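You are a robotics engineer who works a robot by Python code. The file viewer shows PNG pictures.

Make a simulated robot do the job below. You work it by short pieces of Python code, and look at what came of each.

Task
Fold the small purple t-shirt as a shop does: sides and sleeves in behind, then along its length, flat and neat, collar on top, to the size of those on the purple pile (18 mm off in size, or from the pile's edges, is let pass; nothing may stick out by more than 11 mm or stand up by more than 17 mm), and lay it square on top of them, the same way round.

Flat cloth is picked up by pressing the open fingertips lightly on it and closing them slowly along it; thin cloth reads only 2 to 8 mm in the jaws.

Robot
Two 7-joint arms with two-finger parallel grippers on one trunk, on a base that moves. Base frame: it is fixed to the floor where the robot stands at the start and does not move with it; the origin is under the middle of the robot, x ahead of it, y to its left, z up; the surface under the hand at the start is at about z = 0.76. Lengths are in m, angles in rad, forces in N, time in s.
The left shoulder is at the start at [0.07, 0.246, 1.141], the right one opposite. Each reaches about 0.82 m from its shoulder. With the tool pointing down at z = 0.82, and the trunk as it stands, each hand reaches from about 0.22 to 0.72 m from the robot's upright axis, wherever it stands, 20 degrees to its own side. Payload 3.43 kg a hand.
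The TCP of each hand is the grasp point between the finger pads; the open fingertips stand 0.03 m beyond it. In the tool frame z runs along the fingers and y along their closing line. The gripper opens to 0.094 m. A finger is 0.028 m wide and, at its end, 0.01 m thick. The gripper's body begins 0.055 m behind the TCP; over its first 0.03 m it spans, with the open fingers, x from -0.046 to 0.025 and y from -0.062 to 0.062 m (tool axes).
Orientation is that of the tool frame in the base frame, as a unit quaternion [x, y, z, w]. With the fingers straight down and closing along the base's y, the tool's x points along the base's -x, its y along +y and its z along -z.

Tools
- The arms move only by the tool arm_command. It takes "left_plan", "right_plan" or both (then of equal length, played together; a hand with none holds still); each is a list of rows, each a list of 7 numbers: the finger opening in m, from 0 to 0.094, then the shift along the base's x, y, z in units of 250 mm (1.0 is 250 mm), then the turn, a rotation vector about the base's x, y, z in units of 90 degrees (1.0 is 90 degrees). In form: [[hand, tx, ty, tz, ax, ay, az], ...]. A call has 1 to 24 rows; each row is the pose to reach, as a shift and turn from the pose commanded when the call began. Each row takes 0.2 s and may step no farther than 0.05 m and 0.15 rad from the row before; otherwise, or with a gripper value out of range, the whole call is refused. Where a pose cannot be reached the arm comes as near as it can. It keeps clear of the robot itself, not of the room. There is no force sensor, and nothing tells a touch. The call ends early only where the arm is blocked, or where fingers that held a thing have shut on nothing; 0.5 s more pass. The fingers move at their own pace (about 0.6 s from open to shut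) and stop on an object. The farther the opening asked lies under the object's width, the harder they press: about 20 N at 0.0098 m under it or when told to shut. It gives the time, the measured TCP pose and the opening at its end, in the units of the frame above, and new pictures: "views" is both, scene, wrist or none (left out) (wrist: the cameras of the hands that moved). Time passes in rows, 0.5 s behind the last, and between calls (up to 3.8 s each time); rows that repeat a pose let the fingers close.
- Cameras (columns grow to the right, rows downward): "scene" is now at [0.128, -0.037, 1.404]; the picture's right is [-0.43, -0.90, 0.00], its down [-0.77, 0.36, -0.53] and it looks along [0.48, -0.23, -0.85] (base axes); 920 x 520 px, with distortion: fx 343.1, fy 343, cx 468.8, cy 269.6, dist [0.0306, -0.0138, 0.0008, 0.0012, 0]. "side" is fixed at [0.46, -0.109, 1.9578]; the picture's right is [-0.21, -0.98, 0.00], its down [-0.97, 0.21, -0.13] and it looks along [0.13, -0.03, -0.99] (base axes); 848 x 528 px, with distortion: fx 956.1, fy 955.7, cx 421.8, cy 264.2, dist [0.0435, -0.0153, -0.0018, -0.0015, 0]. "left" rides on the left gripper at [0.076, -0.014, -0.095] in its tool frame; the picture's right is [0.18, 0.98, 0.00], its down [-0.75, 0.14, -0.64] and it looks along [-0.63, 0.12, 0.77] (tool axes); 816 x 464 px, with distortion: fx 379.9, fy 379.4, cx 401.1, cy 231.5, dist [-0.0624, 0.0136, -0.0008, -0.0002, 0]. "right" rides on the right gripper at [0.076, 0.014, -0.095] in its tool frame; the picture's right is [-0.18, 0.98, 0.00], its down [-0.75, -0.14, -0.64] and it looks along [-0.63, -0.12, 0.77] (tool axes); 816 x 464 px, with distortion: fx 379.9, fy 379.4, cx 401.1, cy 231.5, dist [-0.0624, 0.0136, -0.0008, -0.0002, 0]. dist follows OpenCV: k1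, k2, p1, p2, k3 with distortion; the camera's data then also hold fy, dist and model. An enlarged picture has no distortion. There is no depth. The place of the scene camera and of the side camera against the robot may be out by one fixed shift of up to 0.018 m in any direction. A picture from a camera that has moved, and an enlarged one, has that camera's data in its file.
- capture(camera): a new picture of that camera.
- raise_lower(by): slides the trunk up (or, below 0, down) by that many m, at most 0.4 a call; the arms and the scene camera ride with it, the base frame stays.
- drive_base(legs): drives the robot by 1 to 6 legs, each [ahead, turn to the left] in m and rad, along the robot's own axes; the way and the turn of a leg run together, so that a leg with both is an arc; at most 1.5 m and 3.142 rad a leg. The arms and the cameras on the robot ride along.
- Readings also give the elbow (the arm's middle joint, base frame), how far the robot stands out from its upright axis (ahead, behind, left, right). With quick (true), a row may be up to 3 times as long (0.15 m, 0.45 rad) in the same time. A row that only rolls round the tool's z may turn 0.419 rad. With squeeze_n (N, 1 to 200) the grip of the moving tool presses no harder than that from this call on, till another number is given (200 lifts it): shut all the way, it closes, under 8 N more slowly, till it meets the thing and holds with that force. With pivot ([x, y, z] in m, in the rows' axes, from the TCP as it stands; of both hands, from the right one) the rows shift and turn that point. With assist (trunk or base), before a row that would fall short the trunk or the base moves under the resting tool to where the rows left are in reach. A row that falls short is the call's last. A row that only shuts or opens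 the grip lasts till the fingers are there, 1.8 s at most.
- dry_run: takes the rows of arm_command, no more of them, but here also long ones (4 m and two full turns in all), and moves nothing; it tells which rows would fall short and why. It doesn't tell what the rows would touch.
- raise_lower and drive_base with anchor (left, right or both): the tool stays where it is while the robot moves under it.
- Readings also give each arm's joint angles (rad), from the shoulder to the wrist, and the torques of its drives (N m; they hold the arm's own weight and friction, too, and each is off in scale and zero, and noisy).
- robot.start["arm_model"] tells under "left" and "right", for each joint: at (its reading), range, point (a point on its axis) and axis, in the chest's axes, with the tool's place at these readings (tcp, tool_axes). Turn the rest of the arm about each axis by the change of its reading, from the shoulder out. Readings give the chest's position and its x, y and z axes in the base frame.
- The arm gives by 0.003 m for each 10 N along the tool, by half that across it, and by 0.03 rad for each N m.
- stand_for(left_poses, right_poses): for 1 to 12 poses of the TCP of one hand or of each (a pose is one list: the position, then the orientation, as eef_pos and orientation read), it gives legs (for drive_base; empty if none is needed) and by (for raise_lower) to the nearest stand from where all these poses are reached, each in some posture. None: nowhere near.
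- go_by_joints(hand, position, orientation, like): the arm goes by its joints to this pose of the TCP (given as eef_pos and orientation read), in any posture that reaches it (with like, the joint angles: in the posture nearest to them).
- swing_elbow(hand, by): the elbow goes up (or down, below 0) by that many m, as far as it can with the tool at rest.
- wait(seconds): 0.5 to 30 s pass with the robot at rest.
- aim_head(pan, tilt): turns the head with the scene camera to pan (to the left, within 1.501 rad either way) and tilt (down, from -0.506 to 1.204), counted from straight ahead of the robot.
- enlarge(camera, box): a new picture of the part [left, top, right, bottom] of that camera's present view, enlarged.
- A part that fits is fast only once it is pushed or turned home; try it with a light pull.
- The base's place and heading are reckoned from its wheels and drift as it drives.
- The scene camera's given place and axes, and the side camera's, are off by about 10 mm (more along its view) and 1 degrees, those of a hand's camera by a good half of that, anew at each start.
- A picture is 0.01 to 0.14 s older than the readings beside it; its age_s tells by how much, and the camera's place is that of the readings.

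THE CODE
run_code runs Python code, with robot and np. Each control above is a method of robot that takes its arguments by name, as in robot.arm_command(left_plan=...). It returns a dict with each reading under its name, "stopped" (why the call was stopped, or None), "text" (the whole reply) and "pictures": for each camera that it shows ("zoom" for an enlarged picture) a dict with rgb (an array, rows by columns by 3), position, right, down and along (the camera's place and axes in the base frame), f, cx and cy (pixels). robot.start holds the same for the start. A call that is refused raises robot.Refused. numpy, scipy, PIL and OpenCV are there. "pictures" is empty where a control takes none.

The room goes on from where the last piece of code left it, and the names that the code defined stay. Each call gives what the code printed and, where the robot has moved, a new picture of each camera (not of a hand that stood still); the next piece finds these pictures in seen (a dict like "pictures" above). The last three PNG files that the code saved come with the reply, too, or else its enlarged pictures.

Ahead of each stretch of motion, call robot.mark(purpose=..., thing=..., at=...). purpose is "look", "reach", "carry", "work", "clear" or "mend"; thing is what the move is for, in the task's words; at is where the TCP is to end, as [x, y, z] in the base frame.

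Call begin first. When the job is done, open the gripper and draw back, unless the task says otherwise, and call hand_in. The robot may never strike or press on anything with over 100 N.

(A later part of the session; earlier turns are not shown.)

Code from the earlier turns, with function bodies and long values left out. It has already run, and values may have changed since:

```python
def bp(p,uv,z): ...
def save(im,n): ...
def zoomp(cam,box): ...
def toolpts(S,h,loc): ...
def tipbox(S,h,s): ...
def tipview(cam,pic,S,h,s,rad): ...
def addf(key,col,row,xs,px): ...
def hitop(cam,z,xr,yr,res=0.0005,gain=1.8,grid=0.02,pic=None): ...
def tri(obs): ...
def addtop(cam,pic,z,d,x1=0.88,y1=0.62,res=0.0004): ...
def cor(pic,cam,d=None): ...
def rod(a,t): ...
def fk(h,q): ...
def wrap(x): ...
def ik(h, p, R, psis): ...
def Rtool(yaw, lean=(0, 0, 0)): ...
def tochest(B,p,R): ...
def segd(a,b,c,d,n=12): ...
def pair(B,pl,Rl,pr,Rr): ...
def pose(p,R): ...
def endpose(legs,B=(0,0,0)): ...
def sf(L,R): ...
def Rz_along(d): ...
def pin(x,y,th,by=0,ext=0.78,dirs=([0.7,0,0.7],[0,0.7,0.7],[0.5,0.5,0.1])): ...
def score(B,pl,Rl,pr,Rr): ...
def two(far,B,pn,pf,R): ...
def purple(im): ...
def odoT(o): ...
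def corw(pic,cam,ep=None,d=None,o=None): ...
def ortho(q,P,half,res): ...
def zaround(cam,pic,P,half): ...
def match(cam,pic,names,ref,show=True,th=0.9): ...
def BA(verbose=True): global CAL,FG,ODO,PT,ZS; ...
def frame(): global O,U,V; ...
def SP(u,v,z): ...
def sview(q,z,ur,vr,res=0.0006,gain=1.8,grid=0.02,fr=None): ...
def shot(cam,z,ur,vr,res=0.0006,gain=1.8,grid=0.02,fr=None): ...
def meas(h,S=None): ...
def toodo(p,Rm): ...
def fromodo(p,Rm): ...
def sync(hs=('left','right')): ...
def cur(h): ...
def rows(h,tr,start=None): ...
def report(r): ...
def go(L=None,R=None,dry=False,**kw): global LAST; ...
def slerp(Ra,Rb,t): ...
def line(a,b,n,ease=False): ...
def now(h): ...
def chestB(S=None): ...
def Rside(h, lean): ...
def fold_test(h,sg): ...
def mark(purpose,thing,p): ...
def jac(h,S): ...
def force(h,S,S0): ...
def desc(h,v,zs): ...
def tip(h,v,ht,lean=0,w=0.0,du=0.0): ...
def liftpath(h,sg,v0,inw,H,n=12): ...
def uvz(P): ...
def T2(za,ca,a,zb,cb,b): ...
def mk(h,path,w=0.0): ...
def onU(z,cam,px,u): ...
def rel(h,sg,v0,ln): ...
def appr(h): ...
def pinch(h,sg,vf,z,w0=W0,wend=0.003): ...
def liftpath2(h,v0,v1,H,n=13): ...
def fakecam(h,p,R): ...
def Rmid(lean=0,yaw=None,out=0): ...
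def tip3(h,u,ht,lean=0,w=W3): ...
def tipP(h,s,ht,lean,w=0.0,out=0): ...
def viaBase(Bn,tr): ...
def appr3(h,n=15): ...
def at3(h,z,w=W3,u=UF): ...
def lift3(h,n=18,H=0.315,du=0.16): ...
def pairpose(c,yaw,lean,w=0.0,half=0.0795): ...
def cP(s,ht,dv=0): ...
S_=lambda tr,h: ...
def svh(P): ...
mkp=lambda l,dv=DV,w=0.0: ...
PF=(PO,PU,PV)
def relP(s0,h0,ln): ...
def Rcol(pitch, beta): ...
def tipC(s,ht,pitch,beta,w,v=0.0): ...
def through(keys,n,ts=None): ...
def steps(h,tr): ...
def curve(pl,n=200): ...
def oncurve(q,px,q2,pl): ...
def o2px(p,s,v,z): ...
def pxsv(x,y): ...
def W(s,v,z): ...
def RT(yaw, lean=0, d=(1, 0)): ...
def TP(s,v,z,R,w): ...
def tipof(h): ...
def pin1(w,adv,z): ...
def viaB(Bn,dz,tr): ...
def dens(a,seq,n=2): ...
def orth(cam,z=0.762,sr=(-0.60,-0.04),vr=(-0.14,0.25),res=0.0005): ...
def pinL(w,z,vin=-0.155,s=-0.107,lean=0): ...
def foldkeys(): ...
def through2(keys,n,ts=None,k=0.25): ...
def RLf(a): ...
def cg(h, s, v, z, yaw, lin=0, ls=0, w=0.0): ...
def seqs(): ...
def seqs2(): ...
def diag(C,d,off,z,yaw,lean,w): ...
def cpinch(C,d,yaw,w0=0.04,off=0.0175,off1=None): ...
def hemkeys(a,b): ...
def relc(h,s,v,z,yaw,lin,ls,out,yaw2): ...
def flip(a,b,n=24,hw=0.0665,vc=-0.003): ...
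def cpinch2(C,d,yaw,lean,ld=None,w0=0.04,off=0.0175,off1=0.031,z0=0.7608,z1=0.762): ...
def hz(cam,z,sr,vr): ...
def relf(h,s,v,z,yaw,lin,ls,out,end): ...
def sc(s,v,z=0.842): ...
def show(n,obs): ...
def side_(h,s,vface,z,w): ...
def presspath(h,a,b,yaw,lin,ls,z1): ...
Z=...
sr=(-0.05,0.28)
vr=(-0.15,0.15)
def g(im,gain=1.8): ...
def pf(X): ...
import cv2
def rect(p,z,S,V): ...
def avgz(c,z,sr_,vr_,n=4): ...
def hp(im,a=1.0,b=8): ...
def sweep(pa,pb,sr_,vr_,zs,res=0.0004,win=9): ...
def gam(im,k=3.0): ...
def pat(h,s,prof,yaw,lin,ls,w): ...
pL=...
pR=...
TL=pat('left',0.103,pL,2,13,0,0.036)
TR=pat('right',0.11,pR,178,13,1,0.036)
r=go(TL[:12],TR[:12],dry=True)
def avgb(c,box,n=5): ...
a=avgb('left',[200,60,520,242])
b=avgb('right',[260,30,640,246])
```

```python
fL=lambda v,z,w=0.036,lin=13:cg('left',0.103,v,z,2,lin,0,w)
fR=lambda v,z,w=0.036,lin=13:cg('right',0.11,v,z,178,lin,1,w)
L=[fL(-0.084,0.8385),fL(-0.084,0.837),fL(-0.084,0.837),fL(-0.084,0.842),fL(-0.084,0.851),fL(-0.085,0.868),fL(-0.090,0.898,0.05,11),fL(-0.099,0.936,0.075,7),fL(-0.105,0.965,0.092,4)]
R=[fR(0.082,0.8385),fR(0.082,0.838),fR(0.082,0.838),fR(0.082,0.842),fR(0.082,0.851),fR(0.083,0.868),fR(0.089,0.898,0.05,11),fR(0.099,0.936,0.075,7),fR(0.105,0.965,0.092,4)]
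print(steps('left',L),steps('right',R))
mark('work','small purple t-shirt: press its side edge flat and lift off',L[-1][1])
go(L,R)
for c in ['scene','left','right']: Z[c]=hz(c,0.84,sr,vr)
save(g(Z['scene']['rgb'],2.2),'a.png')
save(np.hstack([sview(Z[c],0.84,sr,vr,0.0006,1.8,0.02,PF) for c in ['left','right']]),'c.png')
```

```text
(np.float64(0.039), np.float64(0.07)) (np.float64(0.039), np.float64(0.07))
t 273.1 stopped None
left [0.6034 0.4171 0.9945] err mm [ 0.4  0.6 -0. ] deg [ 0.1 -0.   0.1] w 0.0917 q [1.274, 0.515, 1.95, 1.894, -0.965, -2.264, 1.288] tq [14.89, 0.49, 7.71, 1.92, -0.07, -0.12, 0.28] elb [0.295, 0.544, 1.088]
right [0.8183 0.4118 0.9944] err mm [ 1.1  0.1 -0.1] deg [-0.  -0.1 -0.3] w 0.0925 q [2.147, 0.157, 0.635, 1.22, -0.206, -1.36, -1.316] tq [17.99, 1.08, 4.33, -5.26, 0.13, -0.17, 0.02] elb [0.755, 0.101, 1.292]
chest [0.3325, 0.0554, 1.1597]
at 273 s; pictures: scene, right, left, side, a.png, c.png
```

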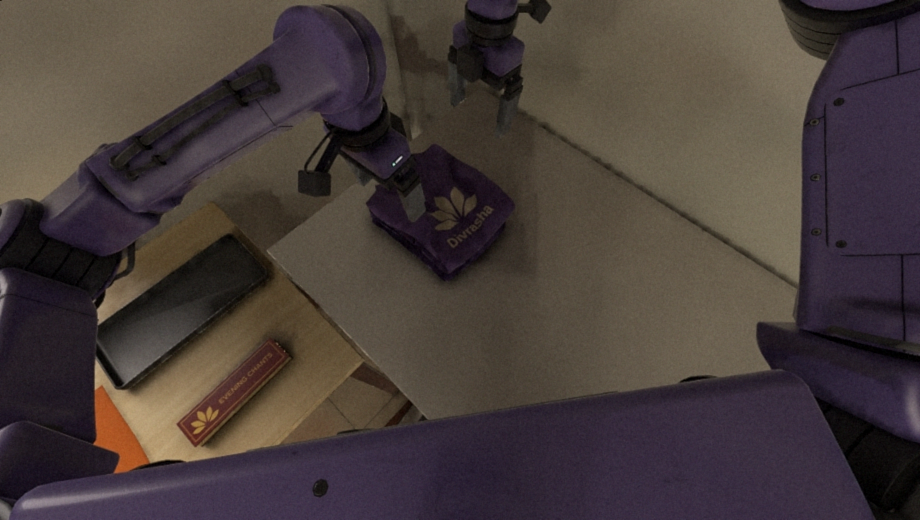

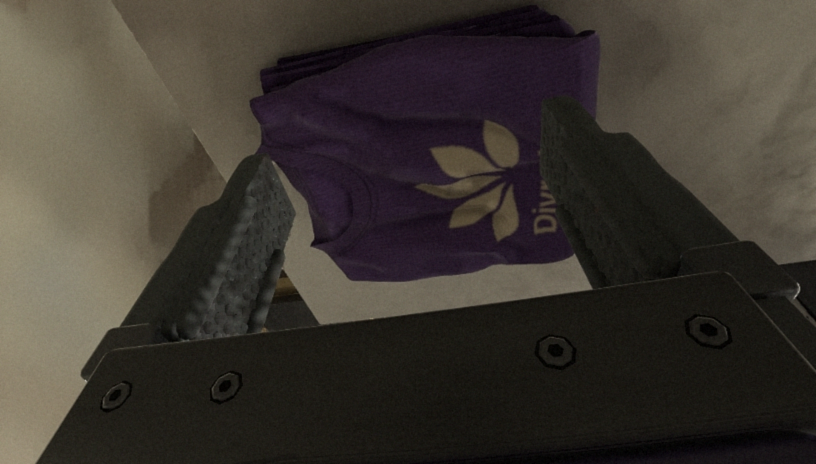

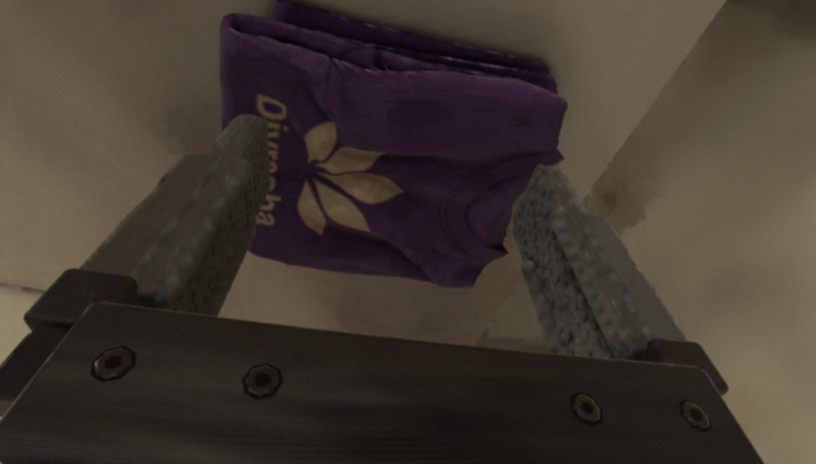

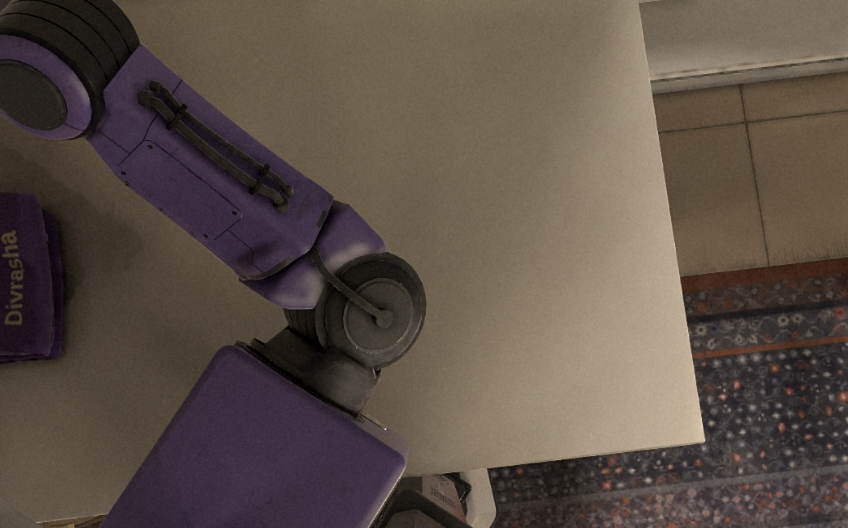

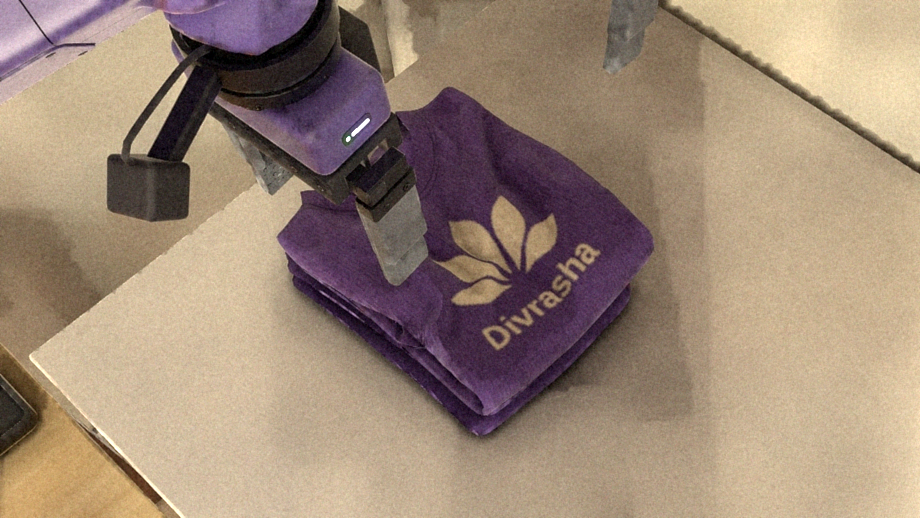

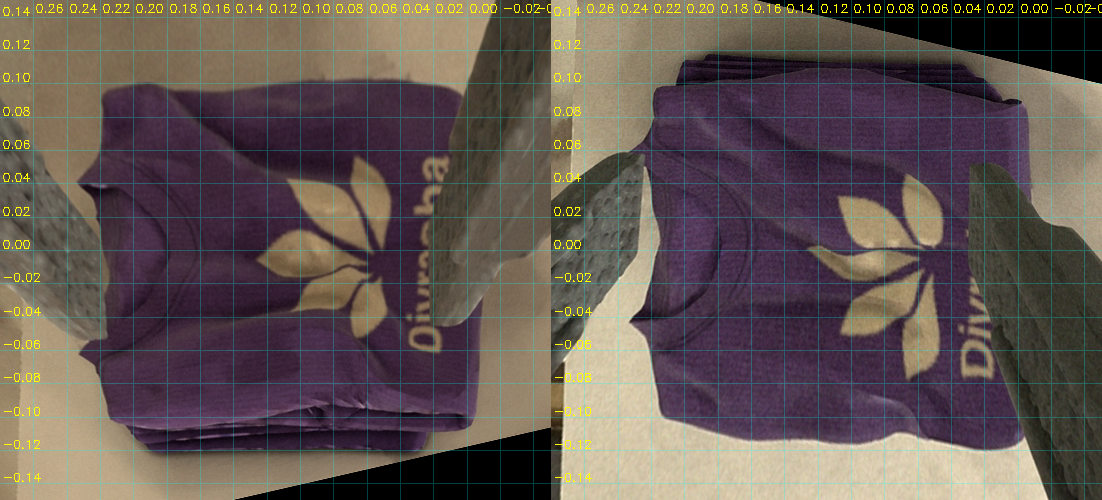

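```python
sr3=(0.01,0.21);vr3=(-0.115,-0.01)
A={c:avgz(c,0.85,sr3,vr3,6) for c in ['left','right','scene']}
zs=np.arange(0.828,0.876,0.0005)
for pr in [('left','scene'),('left','right')]:
    ss,vv,H,Q=sweep(A[pr[0]],A[pr[1]],(0.0,0.21),(-0.11,-0.01),zs,win=9)
    print(pr);print('     ',' '.join('%7.3f'%s for s in ss[12::30]))
    for j in range(12,len(vv),20):
        print('%.3f'%vv[j],' '.join('%3d(%2d)'%(round(H[j,i]*1000),Q[j,i]*100) if Q[j,i]>0.42 else '   -   ' for i in range(12,len(ss),30)))
save(gam(A['left']['rgb'],2.6),'a.png');save(gam(A['right']['rgb'],2.2),'b.png');save(gam(A['scene']['rgb'],2.6),'c.png')
```

```text
left 1.9466756019764477
right 2.632903833283495
scene 2.744361675339936
('left', 'scene')
        0.205   0.193   0.181   0.169   0.157   0.145   0.133   0.121   0.109   0.097   0.085   0.073   0.061   0.049   0.037   0.025   0.013   0.001
-0.015    -       -       -       -       -       -       -    838(51) 838(74) 840(78) 838(85) 843(73) 840(75) 840(64) 841(50) 843(48)    -       -   
-0.023 852(59)    -       -       -       -       -       -    842(60) 842(48) 844(63) 843(63) 849(59) 844(57) 842(67) 843(55) 843(59)    -       -   
-0.031    -       -       -       -       -       -       -       -    842(68) 844(79) 844(69) 850(61) 851(62) 845(60) 844(69) 844(61)    -       -   
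-0.039    -       -       -       -       -       -       -       -    843(57) 845(86) 846(86) 849(75) 850(69) 849(45) 845(84) 844(64)    -       -   
-0.047    -       -       -       -       -       -       -       -       -    850(49) 850(50) 852(54) 853(58) 853(42) 846(74) 845(63)    -       -   
-0.055 835(58) 839(42) 854(71)    -       -       -       -       -       -       -       -    855(53) 856(89) 856(64) 849(65) 848(77) 849(57) 849(62)
-0.063 837(62)    -    860(60) 863(51)    -       -       -       -       -    860(50) 863(80)    -    856(64) 855(67) 851(59) 849(89) 850(84) 850(66)
-0.071 841(48) 844(47) 846(49) 842(58) 845(57)    -       -       -       -    860(55) 859(76)    -       -    854(60) 854(43) 851(65) 852(73) 850(63)
-0.079 840(60) 842(70) 848(57) 851(58) 853(68) 854(72) 854(62)    -       -    859(62) 858(80) 857(56) 863(54) 855(53) 857(71) 828(52) 853(67) 851(49)
-0.087 841(57) 843(68) 831(62) 845(57) 853(71) 854(71) 855(64) 858(62) 859(66) 860(78) 858(81) 856(64)    -    859(55) 858(75) 858(65) 855(59) 862(54)
-0.095 844(64) 845(72) 832(70) 850(64) 853(69) 854(79) 855(82) 856(83) 850(70) 855(74) 855(65) 851(45) 828(49) 842(69) 859(81) 859(66) 856(70) 851(48)
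-0.103 845(56) 829(80) 831(89) 830(80) 832(84) 828(84) 829(83) 840(75) 829(87) 828(81) 836(66) 828(60) 829(80) 828(76) 828(84) 828(75) 851(73) 849(53)
('left', 'right')
        0.205   0.193   0.181   0.169   0.157   0.145   0.133   0.121   0.109   0.097   0.085   0.073   0.061   0.049   0.037   0.025   0.013   0.001
-0.015 840(63)    -    842(43) 842(56) 842(52) 832(49) 829(46) 837(44)    -    841(55) 860(42) 849(48) 876(56) 865(62) 851(53) 842(46)    -       -   
-0.023 841(48)    -       -    842(69) 843(49) 830(46)    -    846(48)    -       -    861(51)    -       -    841(73) 854(49) 844(55)    -       -   
-0.031 839(48) 839(45)    -       -    830(46)    -    838(48)    -       -    861(63) 828(44)    -    850(53) 841(81) 854(53) 844(44)    -       -   
-0.039 838(58) 838(43)    -       -    837(51)    -       -       -       -    850(52) 849(44) 846(57) 850(51) 846(66) 844(66) 845(52)    -       -   
-0.047 838(60) 837(67) 837(66)    -       -       -       -       -       -    850(43)    -    849(68) 855(59) 855(63) 845(58) 840(62) 840(43)    -   
-0.055 868(70) 837(60)    -       -       -       -       -       -       -       -    850(46) 852(58) 855(69) 855(57) 846(53) 846(64) 828(52)    -   
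-0.063 866(68)    -       -       -       -       -       -       -       -       -    863(61)    -    854(51)    -       -    849(54)    -       -   
-0.071    -       -       -       -       -    853(64) 853(47)    -       -    859(58)    -       -       -    853(42) 875(43) 849(48)    -       -   
-0.079    -       -       -    850(42) 851(43) 853(62)    -       -       -    859(59) 839(45)    -    861(47)    -    875(53)    -       -       -   
-0.087    -       -       -       -       -    838(46) 860(47)    -       -       -       -       -       -    859(43)    -       -       -       -   
-0.095    -       -       -       -       -    842(44)    -       -       -       -       -    835(52)    -    859(49) 858(70) 844(45) 859(43)    -   
-0.103    -       -       -       -       -    849(43) 849(63)    -    849(64) 849(50)    -    844(48) 871(43) 849(47) 851(45) 830(45) 844(52)    -
at 273 s; pictures: a.png, b.png, c.png
```

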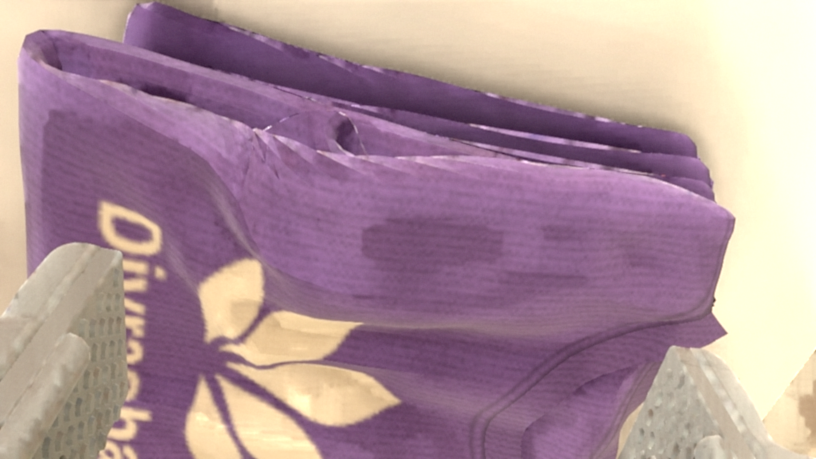

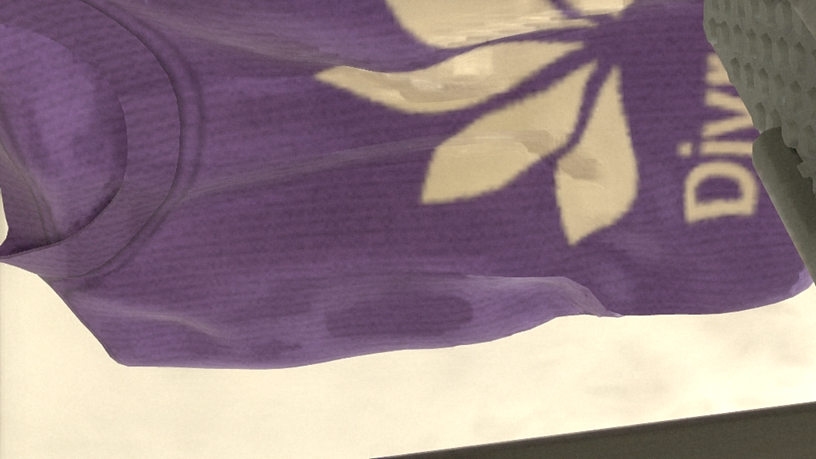

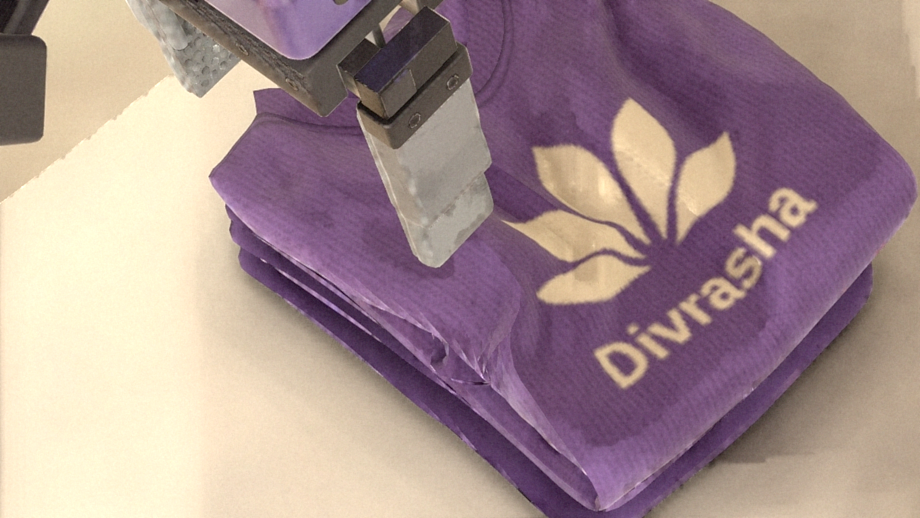

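```python
sr4=(0.0,0.22);vr4=(-0.01,0.11)
C={c:avgz(c,0.845,sr4,vr4,10) for c in ['left','right','scene']}
zs=np.arange(0.828,0.868,0.0005)
for pr in [('left','scene'),('right','scene')]:
    ss,vv,H,Q=sweep(C[pr[0]],C[pr[1]],(0.0,0.22),(-0.01,0.11),zs,win=10)
    print(pr);print('     ',' '.join('%7.3f'%s for s in ss[12::35]))
    for j in range(12,len(vv),22):
        print('%.3f'%vv[j],' '.join('%3d(%2d)'%(round(H[j,i]*1000),Q[j,i]*100) if Q[j,i]>0.45 else '   -   ' for i in range(12,len(ss),35)))
save(gam(C['right']['rgb'],2.4),'a.png');save(gam(C['left']['rgb'],2.6),'b.png')
```

```text
left 2.0071277784897545
right 3.40771266749256
scene 2.7397865256560907
('left', 'scene')
        0.215   0.201   0.187   0.173   0.159   0.145   0.131   0.117   0.103   0.089   0.075   0.061   0.047   0.033   0.019   0.005
0.105 840(75) 842(83) 843(76) 838(88) 837(86) 835(92) 835(94) 835(86) 837(79) 839(83) 841(84) 844(83) 845(66) 846(45)    -       -   
0.096 840(62) 842(82) 843(69) 838(67) 837(73) 835(55)    -       -       -       -    841(69) 844(77) 845(80) 847(88) 848(84)    -   
0.088    -    842(45)    -       -       -       -       -    864(52)    -       -       -       -    845(47) 847(45) 848(75)    -   
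0.079 847(78)    -       -       -    841(53)    -       -       -       -       -       -       -       -    851(52) 850(47)    -   
0.070 843(78)    -       -       -       -    840(60)    -       -       -       -       -       -       -    851(50)    -       -   
0.061 844(59)    -    838(60)    -       -       -       -       -       -       -       -       -       -    847(49)    -       -   
0.052    -    839(70) 839(65)    -       -       -       -       -       -    841(51)    -       -       -    854(53)    -       -   
0.044 836(59) 838(59) 838(68) 838(45)    -       -       -       -       -       -    845(52) 847(87) 848(49) 855(64) 853(76)    -   
0.035    -       -    835(59) 836(70)    -       -    850(45)    -    846(50) 847(87) 848(58) 847(71) 848(84) 855(70) 854(56)    -   
0.026    -       -    834(47) 836(75)    -       -    849(46) 852(57) 853(54) 848(68) 850(78) 851(72) 848(87) 853(53)    -       -   
0.017    -       -       -    835(64) 835(79)    -       -    850(59) 854(82) 851(61) 852(78) 851(81) 849(81) 849(69)    -       -   
0.008    -       -       -       -    835(78) 834(54)    -    836(52) 850(63) 848(73) 843(76) 848(51) 848(57) 847(45)    -       -   
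-0.000    -       -       -       -       -    834(50) 836(60) 843(74) 848(80) 846(76) 841(85) 840(74) 840(45) 842(59)    -       -   
-0.009 853(45)    -       -       -       -       -    836(53) 837(86) 856(56) 832(63) 840(93) 839(82) 839(53) 842(65)    -       -   
('right', 'scene')
        0.215   0.201   0.187   0.173   0.159   0.145   0.131   0.117   0.103   0.089   0.075   0.061   0.047   0.033   0.019   0.005
0.105 839(75)    -       -    831(53) 831(54)    -       -       -    831(49) 831(49) 831(49) 828(49)    -       -       -    865(46)
0.096 839(55)    -       -       -       -       -       -       -       -       -       -       -       -    840(55)    -       -   
0.088    -       -       -       -       -       -       -       -       -       -       -       -       -       -       -       -   
0.079    -       -       -       -       -       -       -       -       -       -       -       -       -    852(50)    -       -   
0.070    -       -       -       -       -       -       -       -       -       -    845(49)    -       -       -       -       -   
0.061    -       -       -       -       -       -       -       -       -       -       -       -       -       -       -       -   
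0.052    -       -       -       -       -       -       -       -       -       -       -       -    834(48)    -       -       -   
0.044    -       -       -       -       -       -       -       -       -       -    845(57) 846(83)    -       -       -       -   
0.035    -       -    835(45)    -       -       -       -       -    847(68) 847(78) 848(59) 846(65) 849(45)    -       -       -   
0.026 855(60)    -       -    832(57)    -       -       -       -    858(50) 847(78) 848(76) 850(61) 850(83)    -       -       -   
0.017    -       -       -    828(47)    -       -       -       -    850(68)    -    845(77) 845(82) 850(69)    -       -       -   
0.008    -       -       -       -       -       -       -       -    850(63)    -    843(52)    -       -       -       -       -   
-0.000    -       -       -       -       -       -       -    833(47)    -       -       -    839(48)    -       -       -       -   
-0.009    -       -       -       -       -       -    851(47) 835(57) 838(48) 844(56) 831(75) 839(72)    -       -       -       -
at 273 s; pictures: a.png, b.png
```

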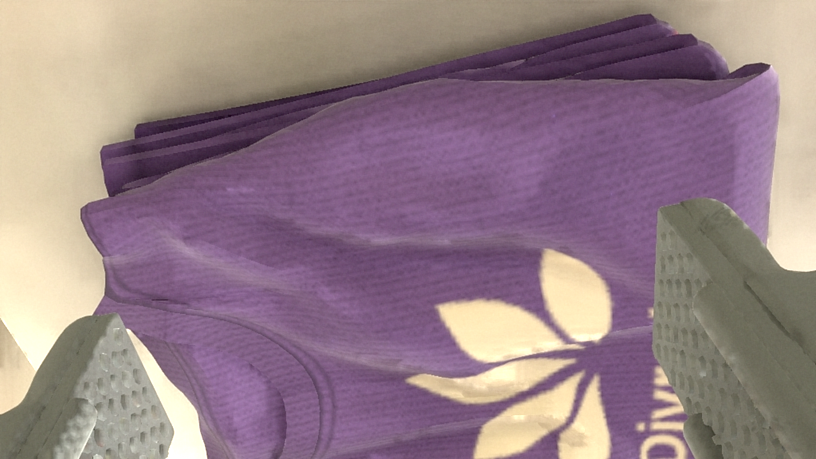

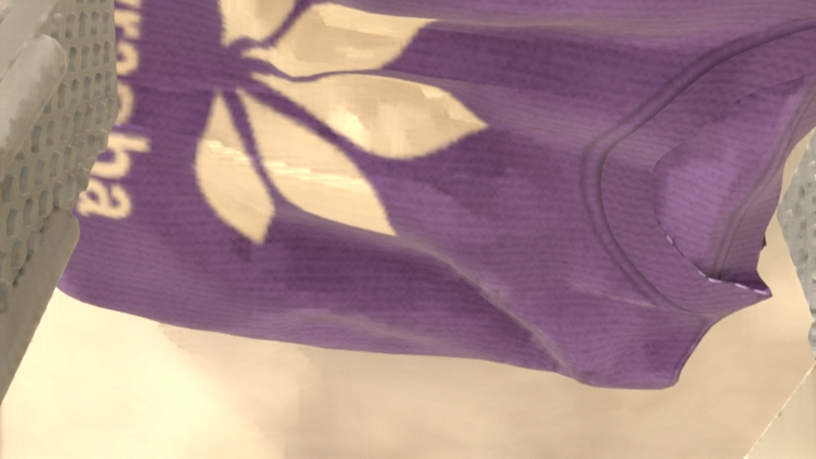

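```python
print(pf(b['position']).round(3))
pts=np.array([(200,275),(300,228),(400,197),(500,186),(580,174),(650,170),(740,180),(815,226),(550,203),(680,228),(1000,225)])/1.4
for z in (0.826,0.832): print(z,np.array([pf(x)[:2] for x in bp(b,pts,z)]).round(3).tolist())
print('pile top edge',np.array([pf(x)[:2] for x in bp(b,np.array([(100,285),(600,165),(900,115),(1100,72)])/1.4,0.818)]).round(3).tolist())
E1=avgz('right',0.83,(0.10,0.23),(0.085,0.11),10);E2=avgz('right',0.83,(-0.02,0.11),(0.08,0.11),10)
save(cv2.resize(gam(E1['rgb'],3.2),None,fx=1.3,fy=1.3),'a.png');save(cv2.resize(gam(E2['rgb'],3.2),None,fx=1.3,fy=1.3),'b.png')
```

```text
[0.094 0.175 0.939]
0.826 [[0.135, 0.1], [0.121, 0.103], [0.109, 0.104], [0.097, 0.102], [0.088, 0.101], [0.08, 0.1], [0.07, 0.096], [0.061, 0.087], [0.092, 0.098], [0.077, 0.091], [0.039, 0.081]]
0.832 [[0.133, 0.104], [0.12, 0.107], [0.108, 0.108], [0.097, 0.106], [0.089, 0.105], [0.081, 0.104], [0.072, 0.1], [0.063, 0.092], [0.092, 0.103], [0.078, 0.096], [0.042, 0.086]]
pile top edge [[0.152, 0.096], [0.085, 0.097], [0.05, 0.094], [0.028, 0.094]]
right 2.6546627365543167
right 2.646595148589574
at 273 s; pictures: a.png, b.png
```

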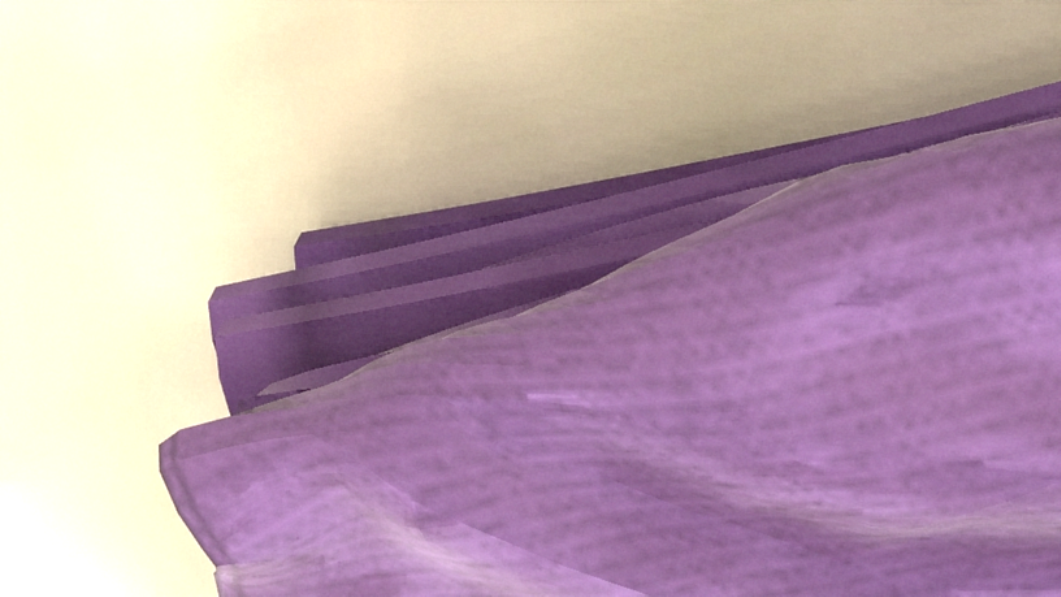

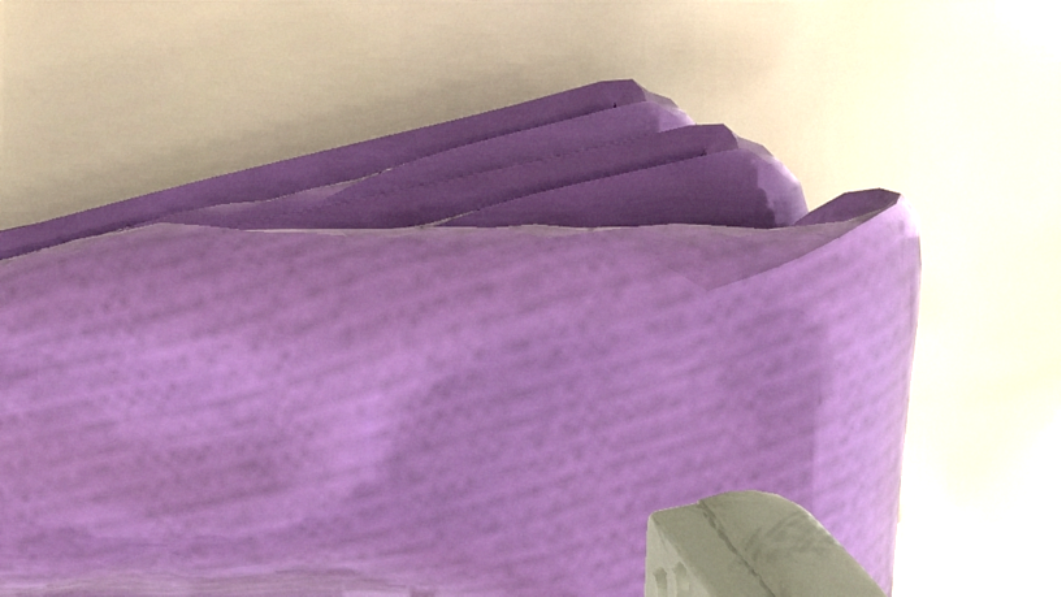

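```python
F2=np.array([0.034,-0.087])
def fl(v1,z,w=0.05,lin=0):
    d=np.array([np.sqrt(0.06**2-(v1-F2[1])**2),v1-F2[1]]);c=F2+d/2
    return cg('left',c[0],c[1],z,-np.degrees(np.arctan2(d[1],d[0])),lin,0,w)
def fr(face,z,w=0.03,lin=-3): return cg('right',0.108,face+0.014,z,180,lin,0,w)
L=through2([now('left'),fl(-0.063,0.885)],5,None,0.25)+[fl(-0.063,0.874),fl(-0.063,0.866),fl(-0.0635,0.859),fl(-0.0645,0.853),fl(-0.0655,0.848),fl(-0.067,0.844),fl(-0.068,0.841),fl(-0.0685,0.839),fl(-0.0685,0.838)]
R=through2([now('right'),fr(0.114,0.89,0.04,-1),fr(0.117,0.84)],6,[0,0.6,1],0.25)+[fr(0.115,0.829),fr(0.110,0.8275),fr(0.104,0.8272),fr(0.098,0.8272),fr(0.093,0.8272),fr(0.089,0.8274),fr(0.086,0.8276),fr(0.084,0.8278)]
print(len(L),len(R),steps('left',L),steps('right',R))
for t in (L[-1],R[-1]):
    for sg in (-1,1): print(pf(t[1]+0.0296*t[2][:,2]+sg*(t[0]/2+0.005)*t[2][:,1]).round(4))
r=go(L,R,dry=True)
```

```text
14 14 (np.float64(0.021), np.float64(0.101)) (np.float64(0.024), np.float64(0.03))
[ 0.034 -0.087  0.838]
[ 0.0911 -0.0685  0.838 ]
[0.128  0.098  0.8278]
[0.088  0.098  0.8278]
dry: every row is in reach
at 273 s; pictures: scene, side
```

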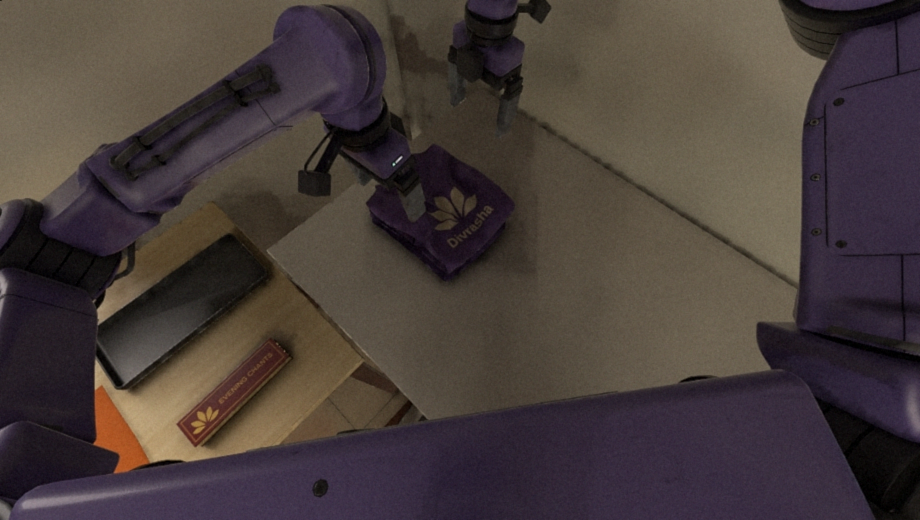

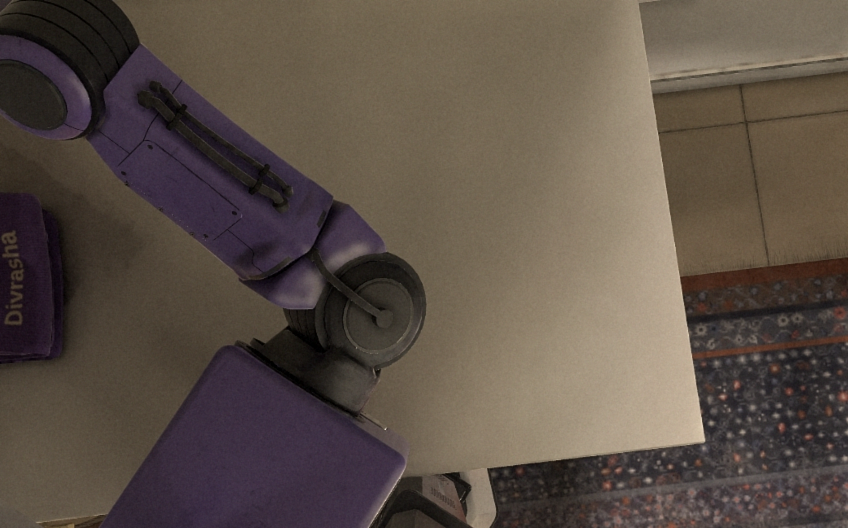

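```python
mark('work','small purple t-shirt: square its far edge and pat it flat',R[-1][1])
go(L,R)
p=hz('scene',0.84,sr,vr);save(g(p['rgb'],2.2),'a.png')
b2=avgb('right',[200,0,680,273]);save(cv2.resize(gam(b2['rgb'],3.2),None,fx=1.3,fy=1.3),'b.png')
```

```text
t 276.7 stopped None
left [0.6307 0.3745 0.8683] err mm [ 0.5 -0.   0.7] deg [0.2 0.2 0.1] w 0.0499 q [0.979, 0.318, 1.908, 1.724, -1.335, -2.204, 0.862] tq [13.1, -0.44, 6.35, 3.93, 0.02, -0.07, 0.25] elb [0.323, 0.494, 1.005]
right [0.8072 0.4108 0.8573] err mm [ 0.7  0.  -0.1] deg [0.2 0.2 0.2] w 0.0304 q [1.937, 0.038, 0.534, 1.23, -0.464, -1.031, -1.323] tq [17.45, 1.27, 3.92, -4.8, 0.05, -0.07, -0.02] elb [0.749, 0.14, 1.235]
chest [0.3324, 0.055, 1.16]
at 277 s; pictures: scene, right, left, side, a.png, b.png
```

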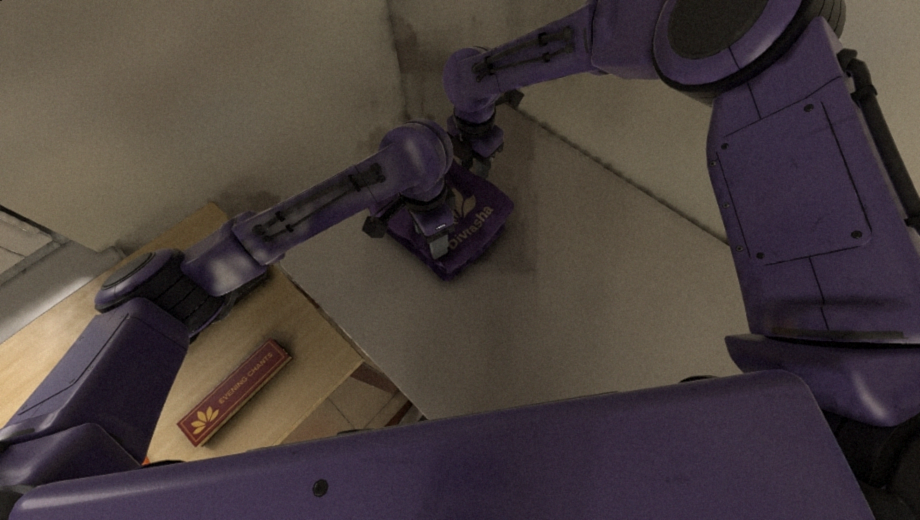

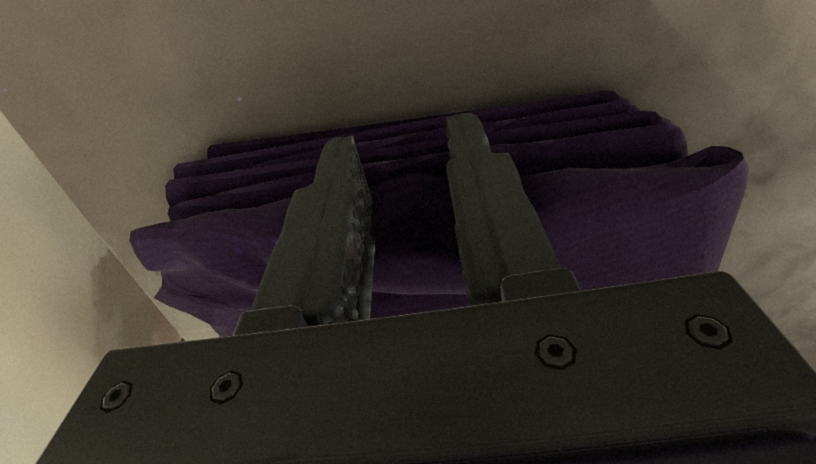

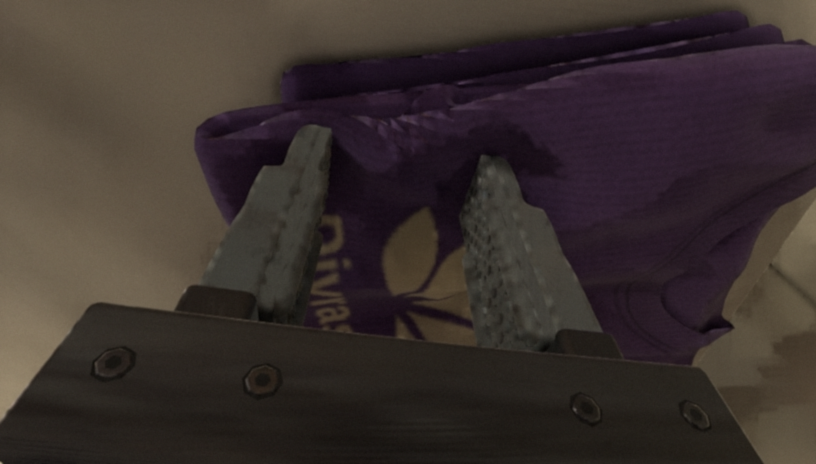

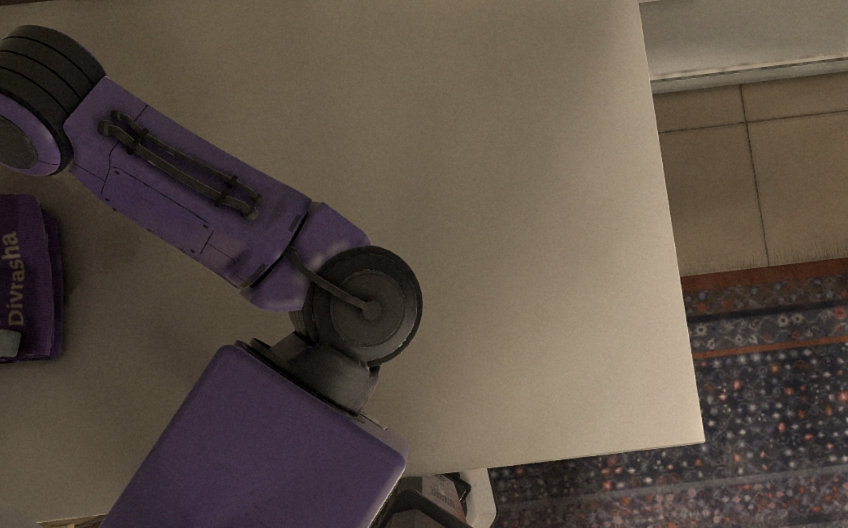

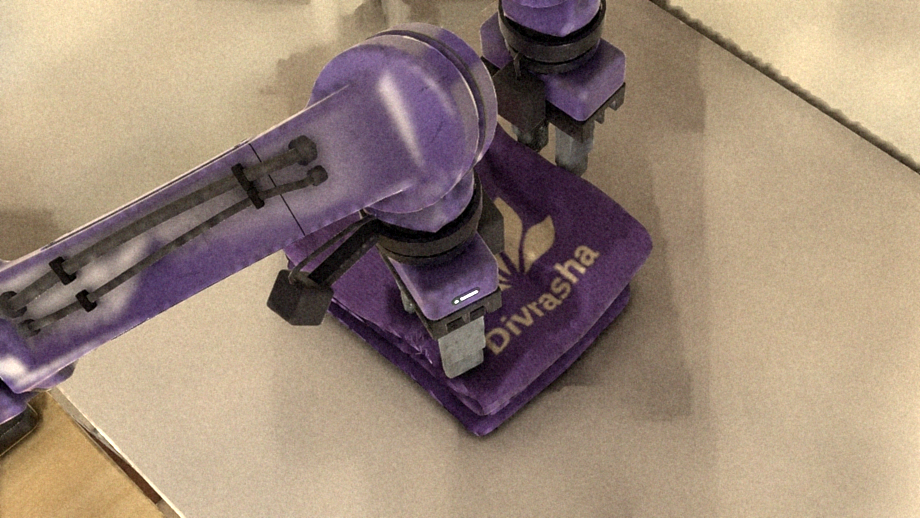

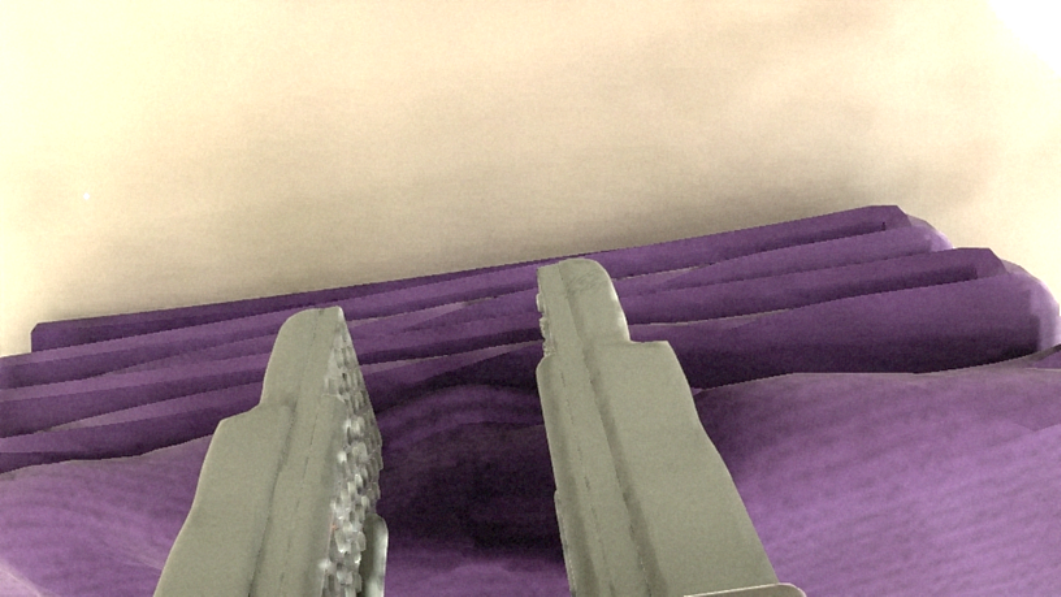

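```python
endL=cg('left',0.103,-0.112,0.972,0,4,0,0.092);endR=cg('right',0.11,0.108,0.968,178,4,1,0.092)
L=[fl(-0.0685,0.842),fl(-0.0685,0.850),fl(-0.0685,0.862),fl(-0.0685,0.880)]
L+=through2([L[-1],endL],4,None,0.2)
R=[fr(0.089,0.8285),fr(0.096,0.831),fr(0.104,0.839),fr(0.109,0.858)]
R+=through2([R[-1],endR],4,None,0.2)
print(steps('left',L),steps('right',R))
mark('clear','small purple t-shirt',endR[1])
go(L,R)
for c in ['scene','left','right']: Z[c]=hz(c,0.84,sr,vr)
save(g(Z['scene']['rgb'],2.2),'a.png')
save(np.hstack([sview(Z[c],0.84,sr,vr,0.0006,1.8,0.02,PF) for c in ['left','right']]),'c.png')
```

```text
(np.float64(0.029), np.float64(0.086)) (np.float64(0.03), np.float64(0.035))
t 278.9 stopped None
left [0.5964 0.417  1.0014] err mm [ 0.4  0.2 -0.1] deg [-0.2 -0.   0.1] w 0.0921 q [1.278, 0.534, 1.963, 1.92, -0.935, -2.283, 1.272] tq [14.98, 1.2, 7.87, 1.61, -0.01, -0.11, 0.26] elb [0.29, 0.5459, 1.09]
right [0.8201 0.4122 0.9975] err mm [-0.1  0.7 -0. ] deg [0.  0.  0.2] w 0.0925 q [2.142, 0.164, 0.648, 1.211, -0.209, -1.375, -1.318] tq [17.94, 1.52, 4.65, -5.73, 0.17, -0.13, 0.0] elb [0.757, 0.099, 1.291]
chest [0.3325, 0.0553, 1.1601]
at 279 s; pictures: scene, right, left, side, a.png, c.png
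```

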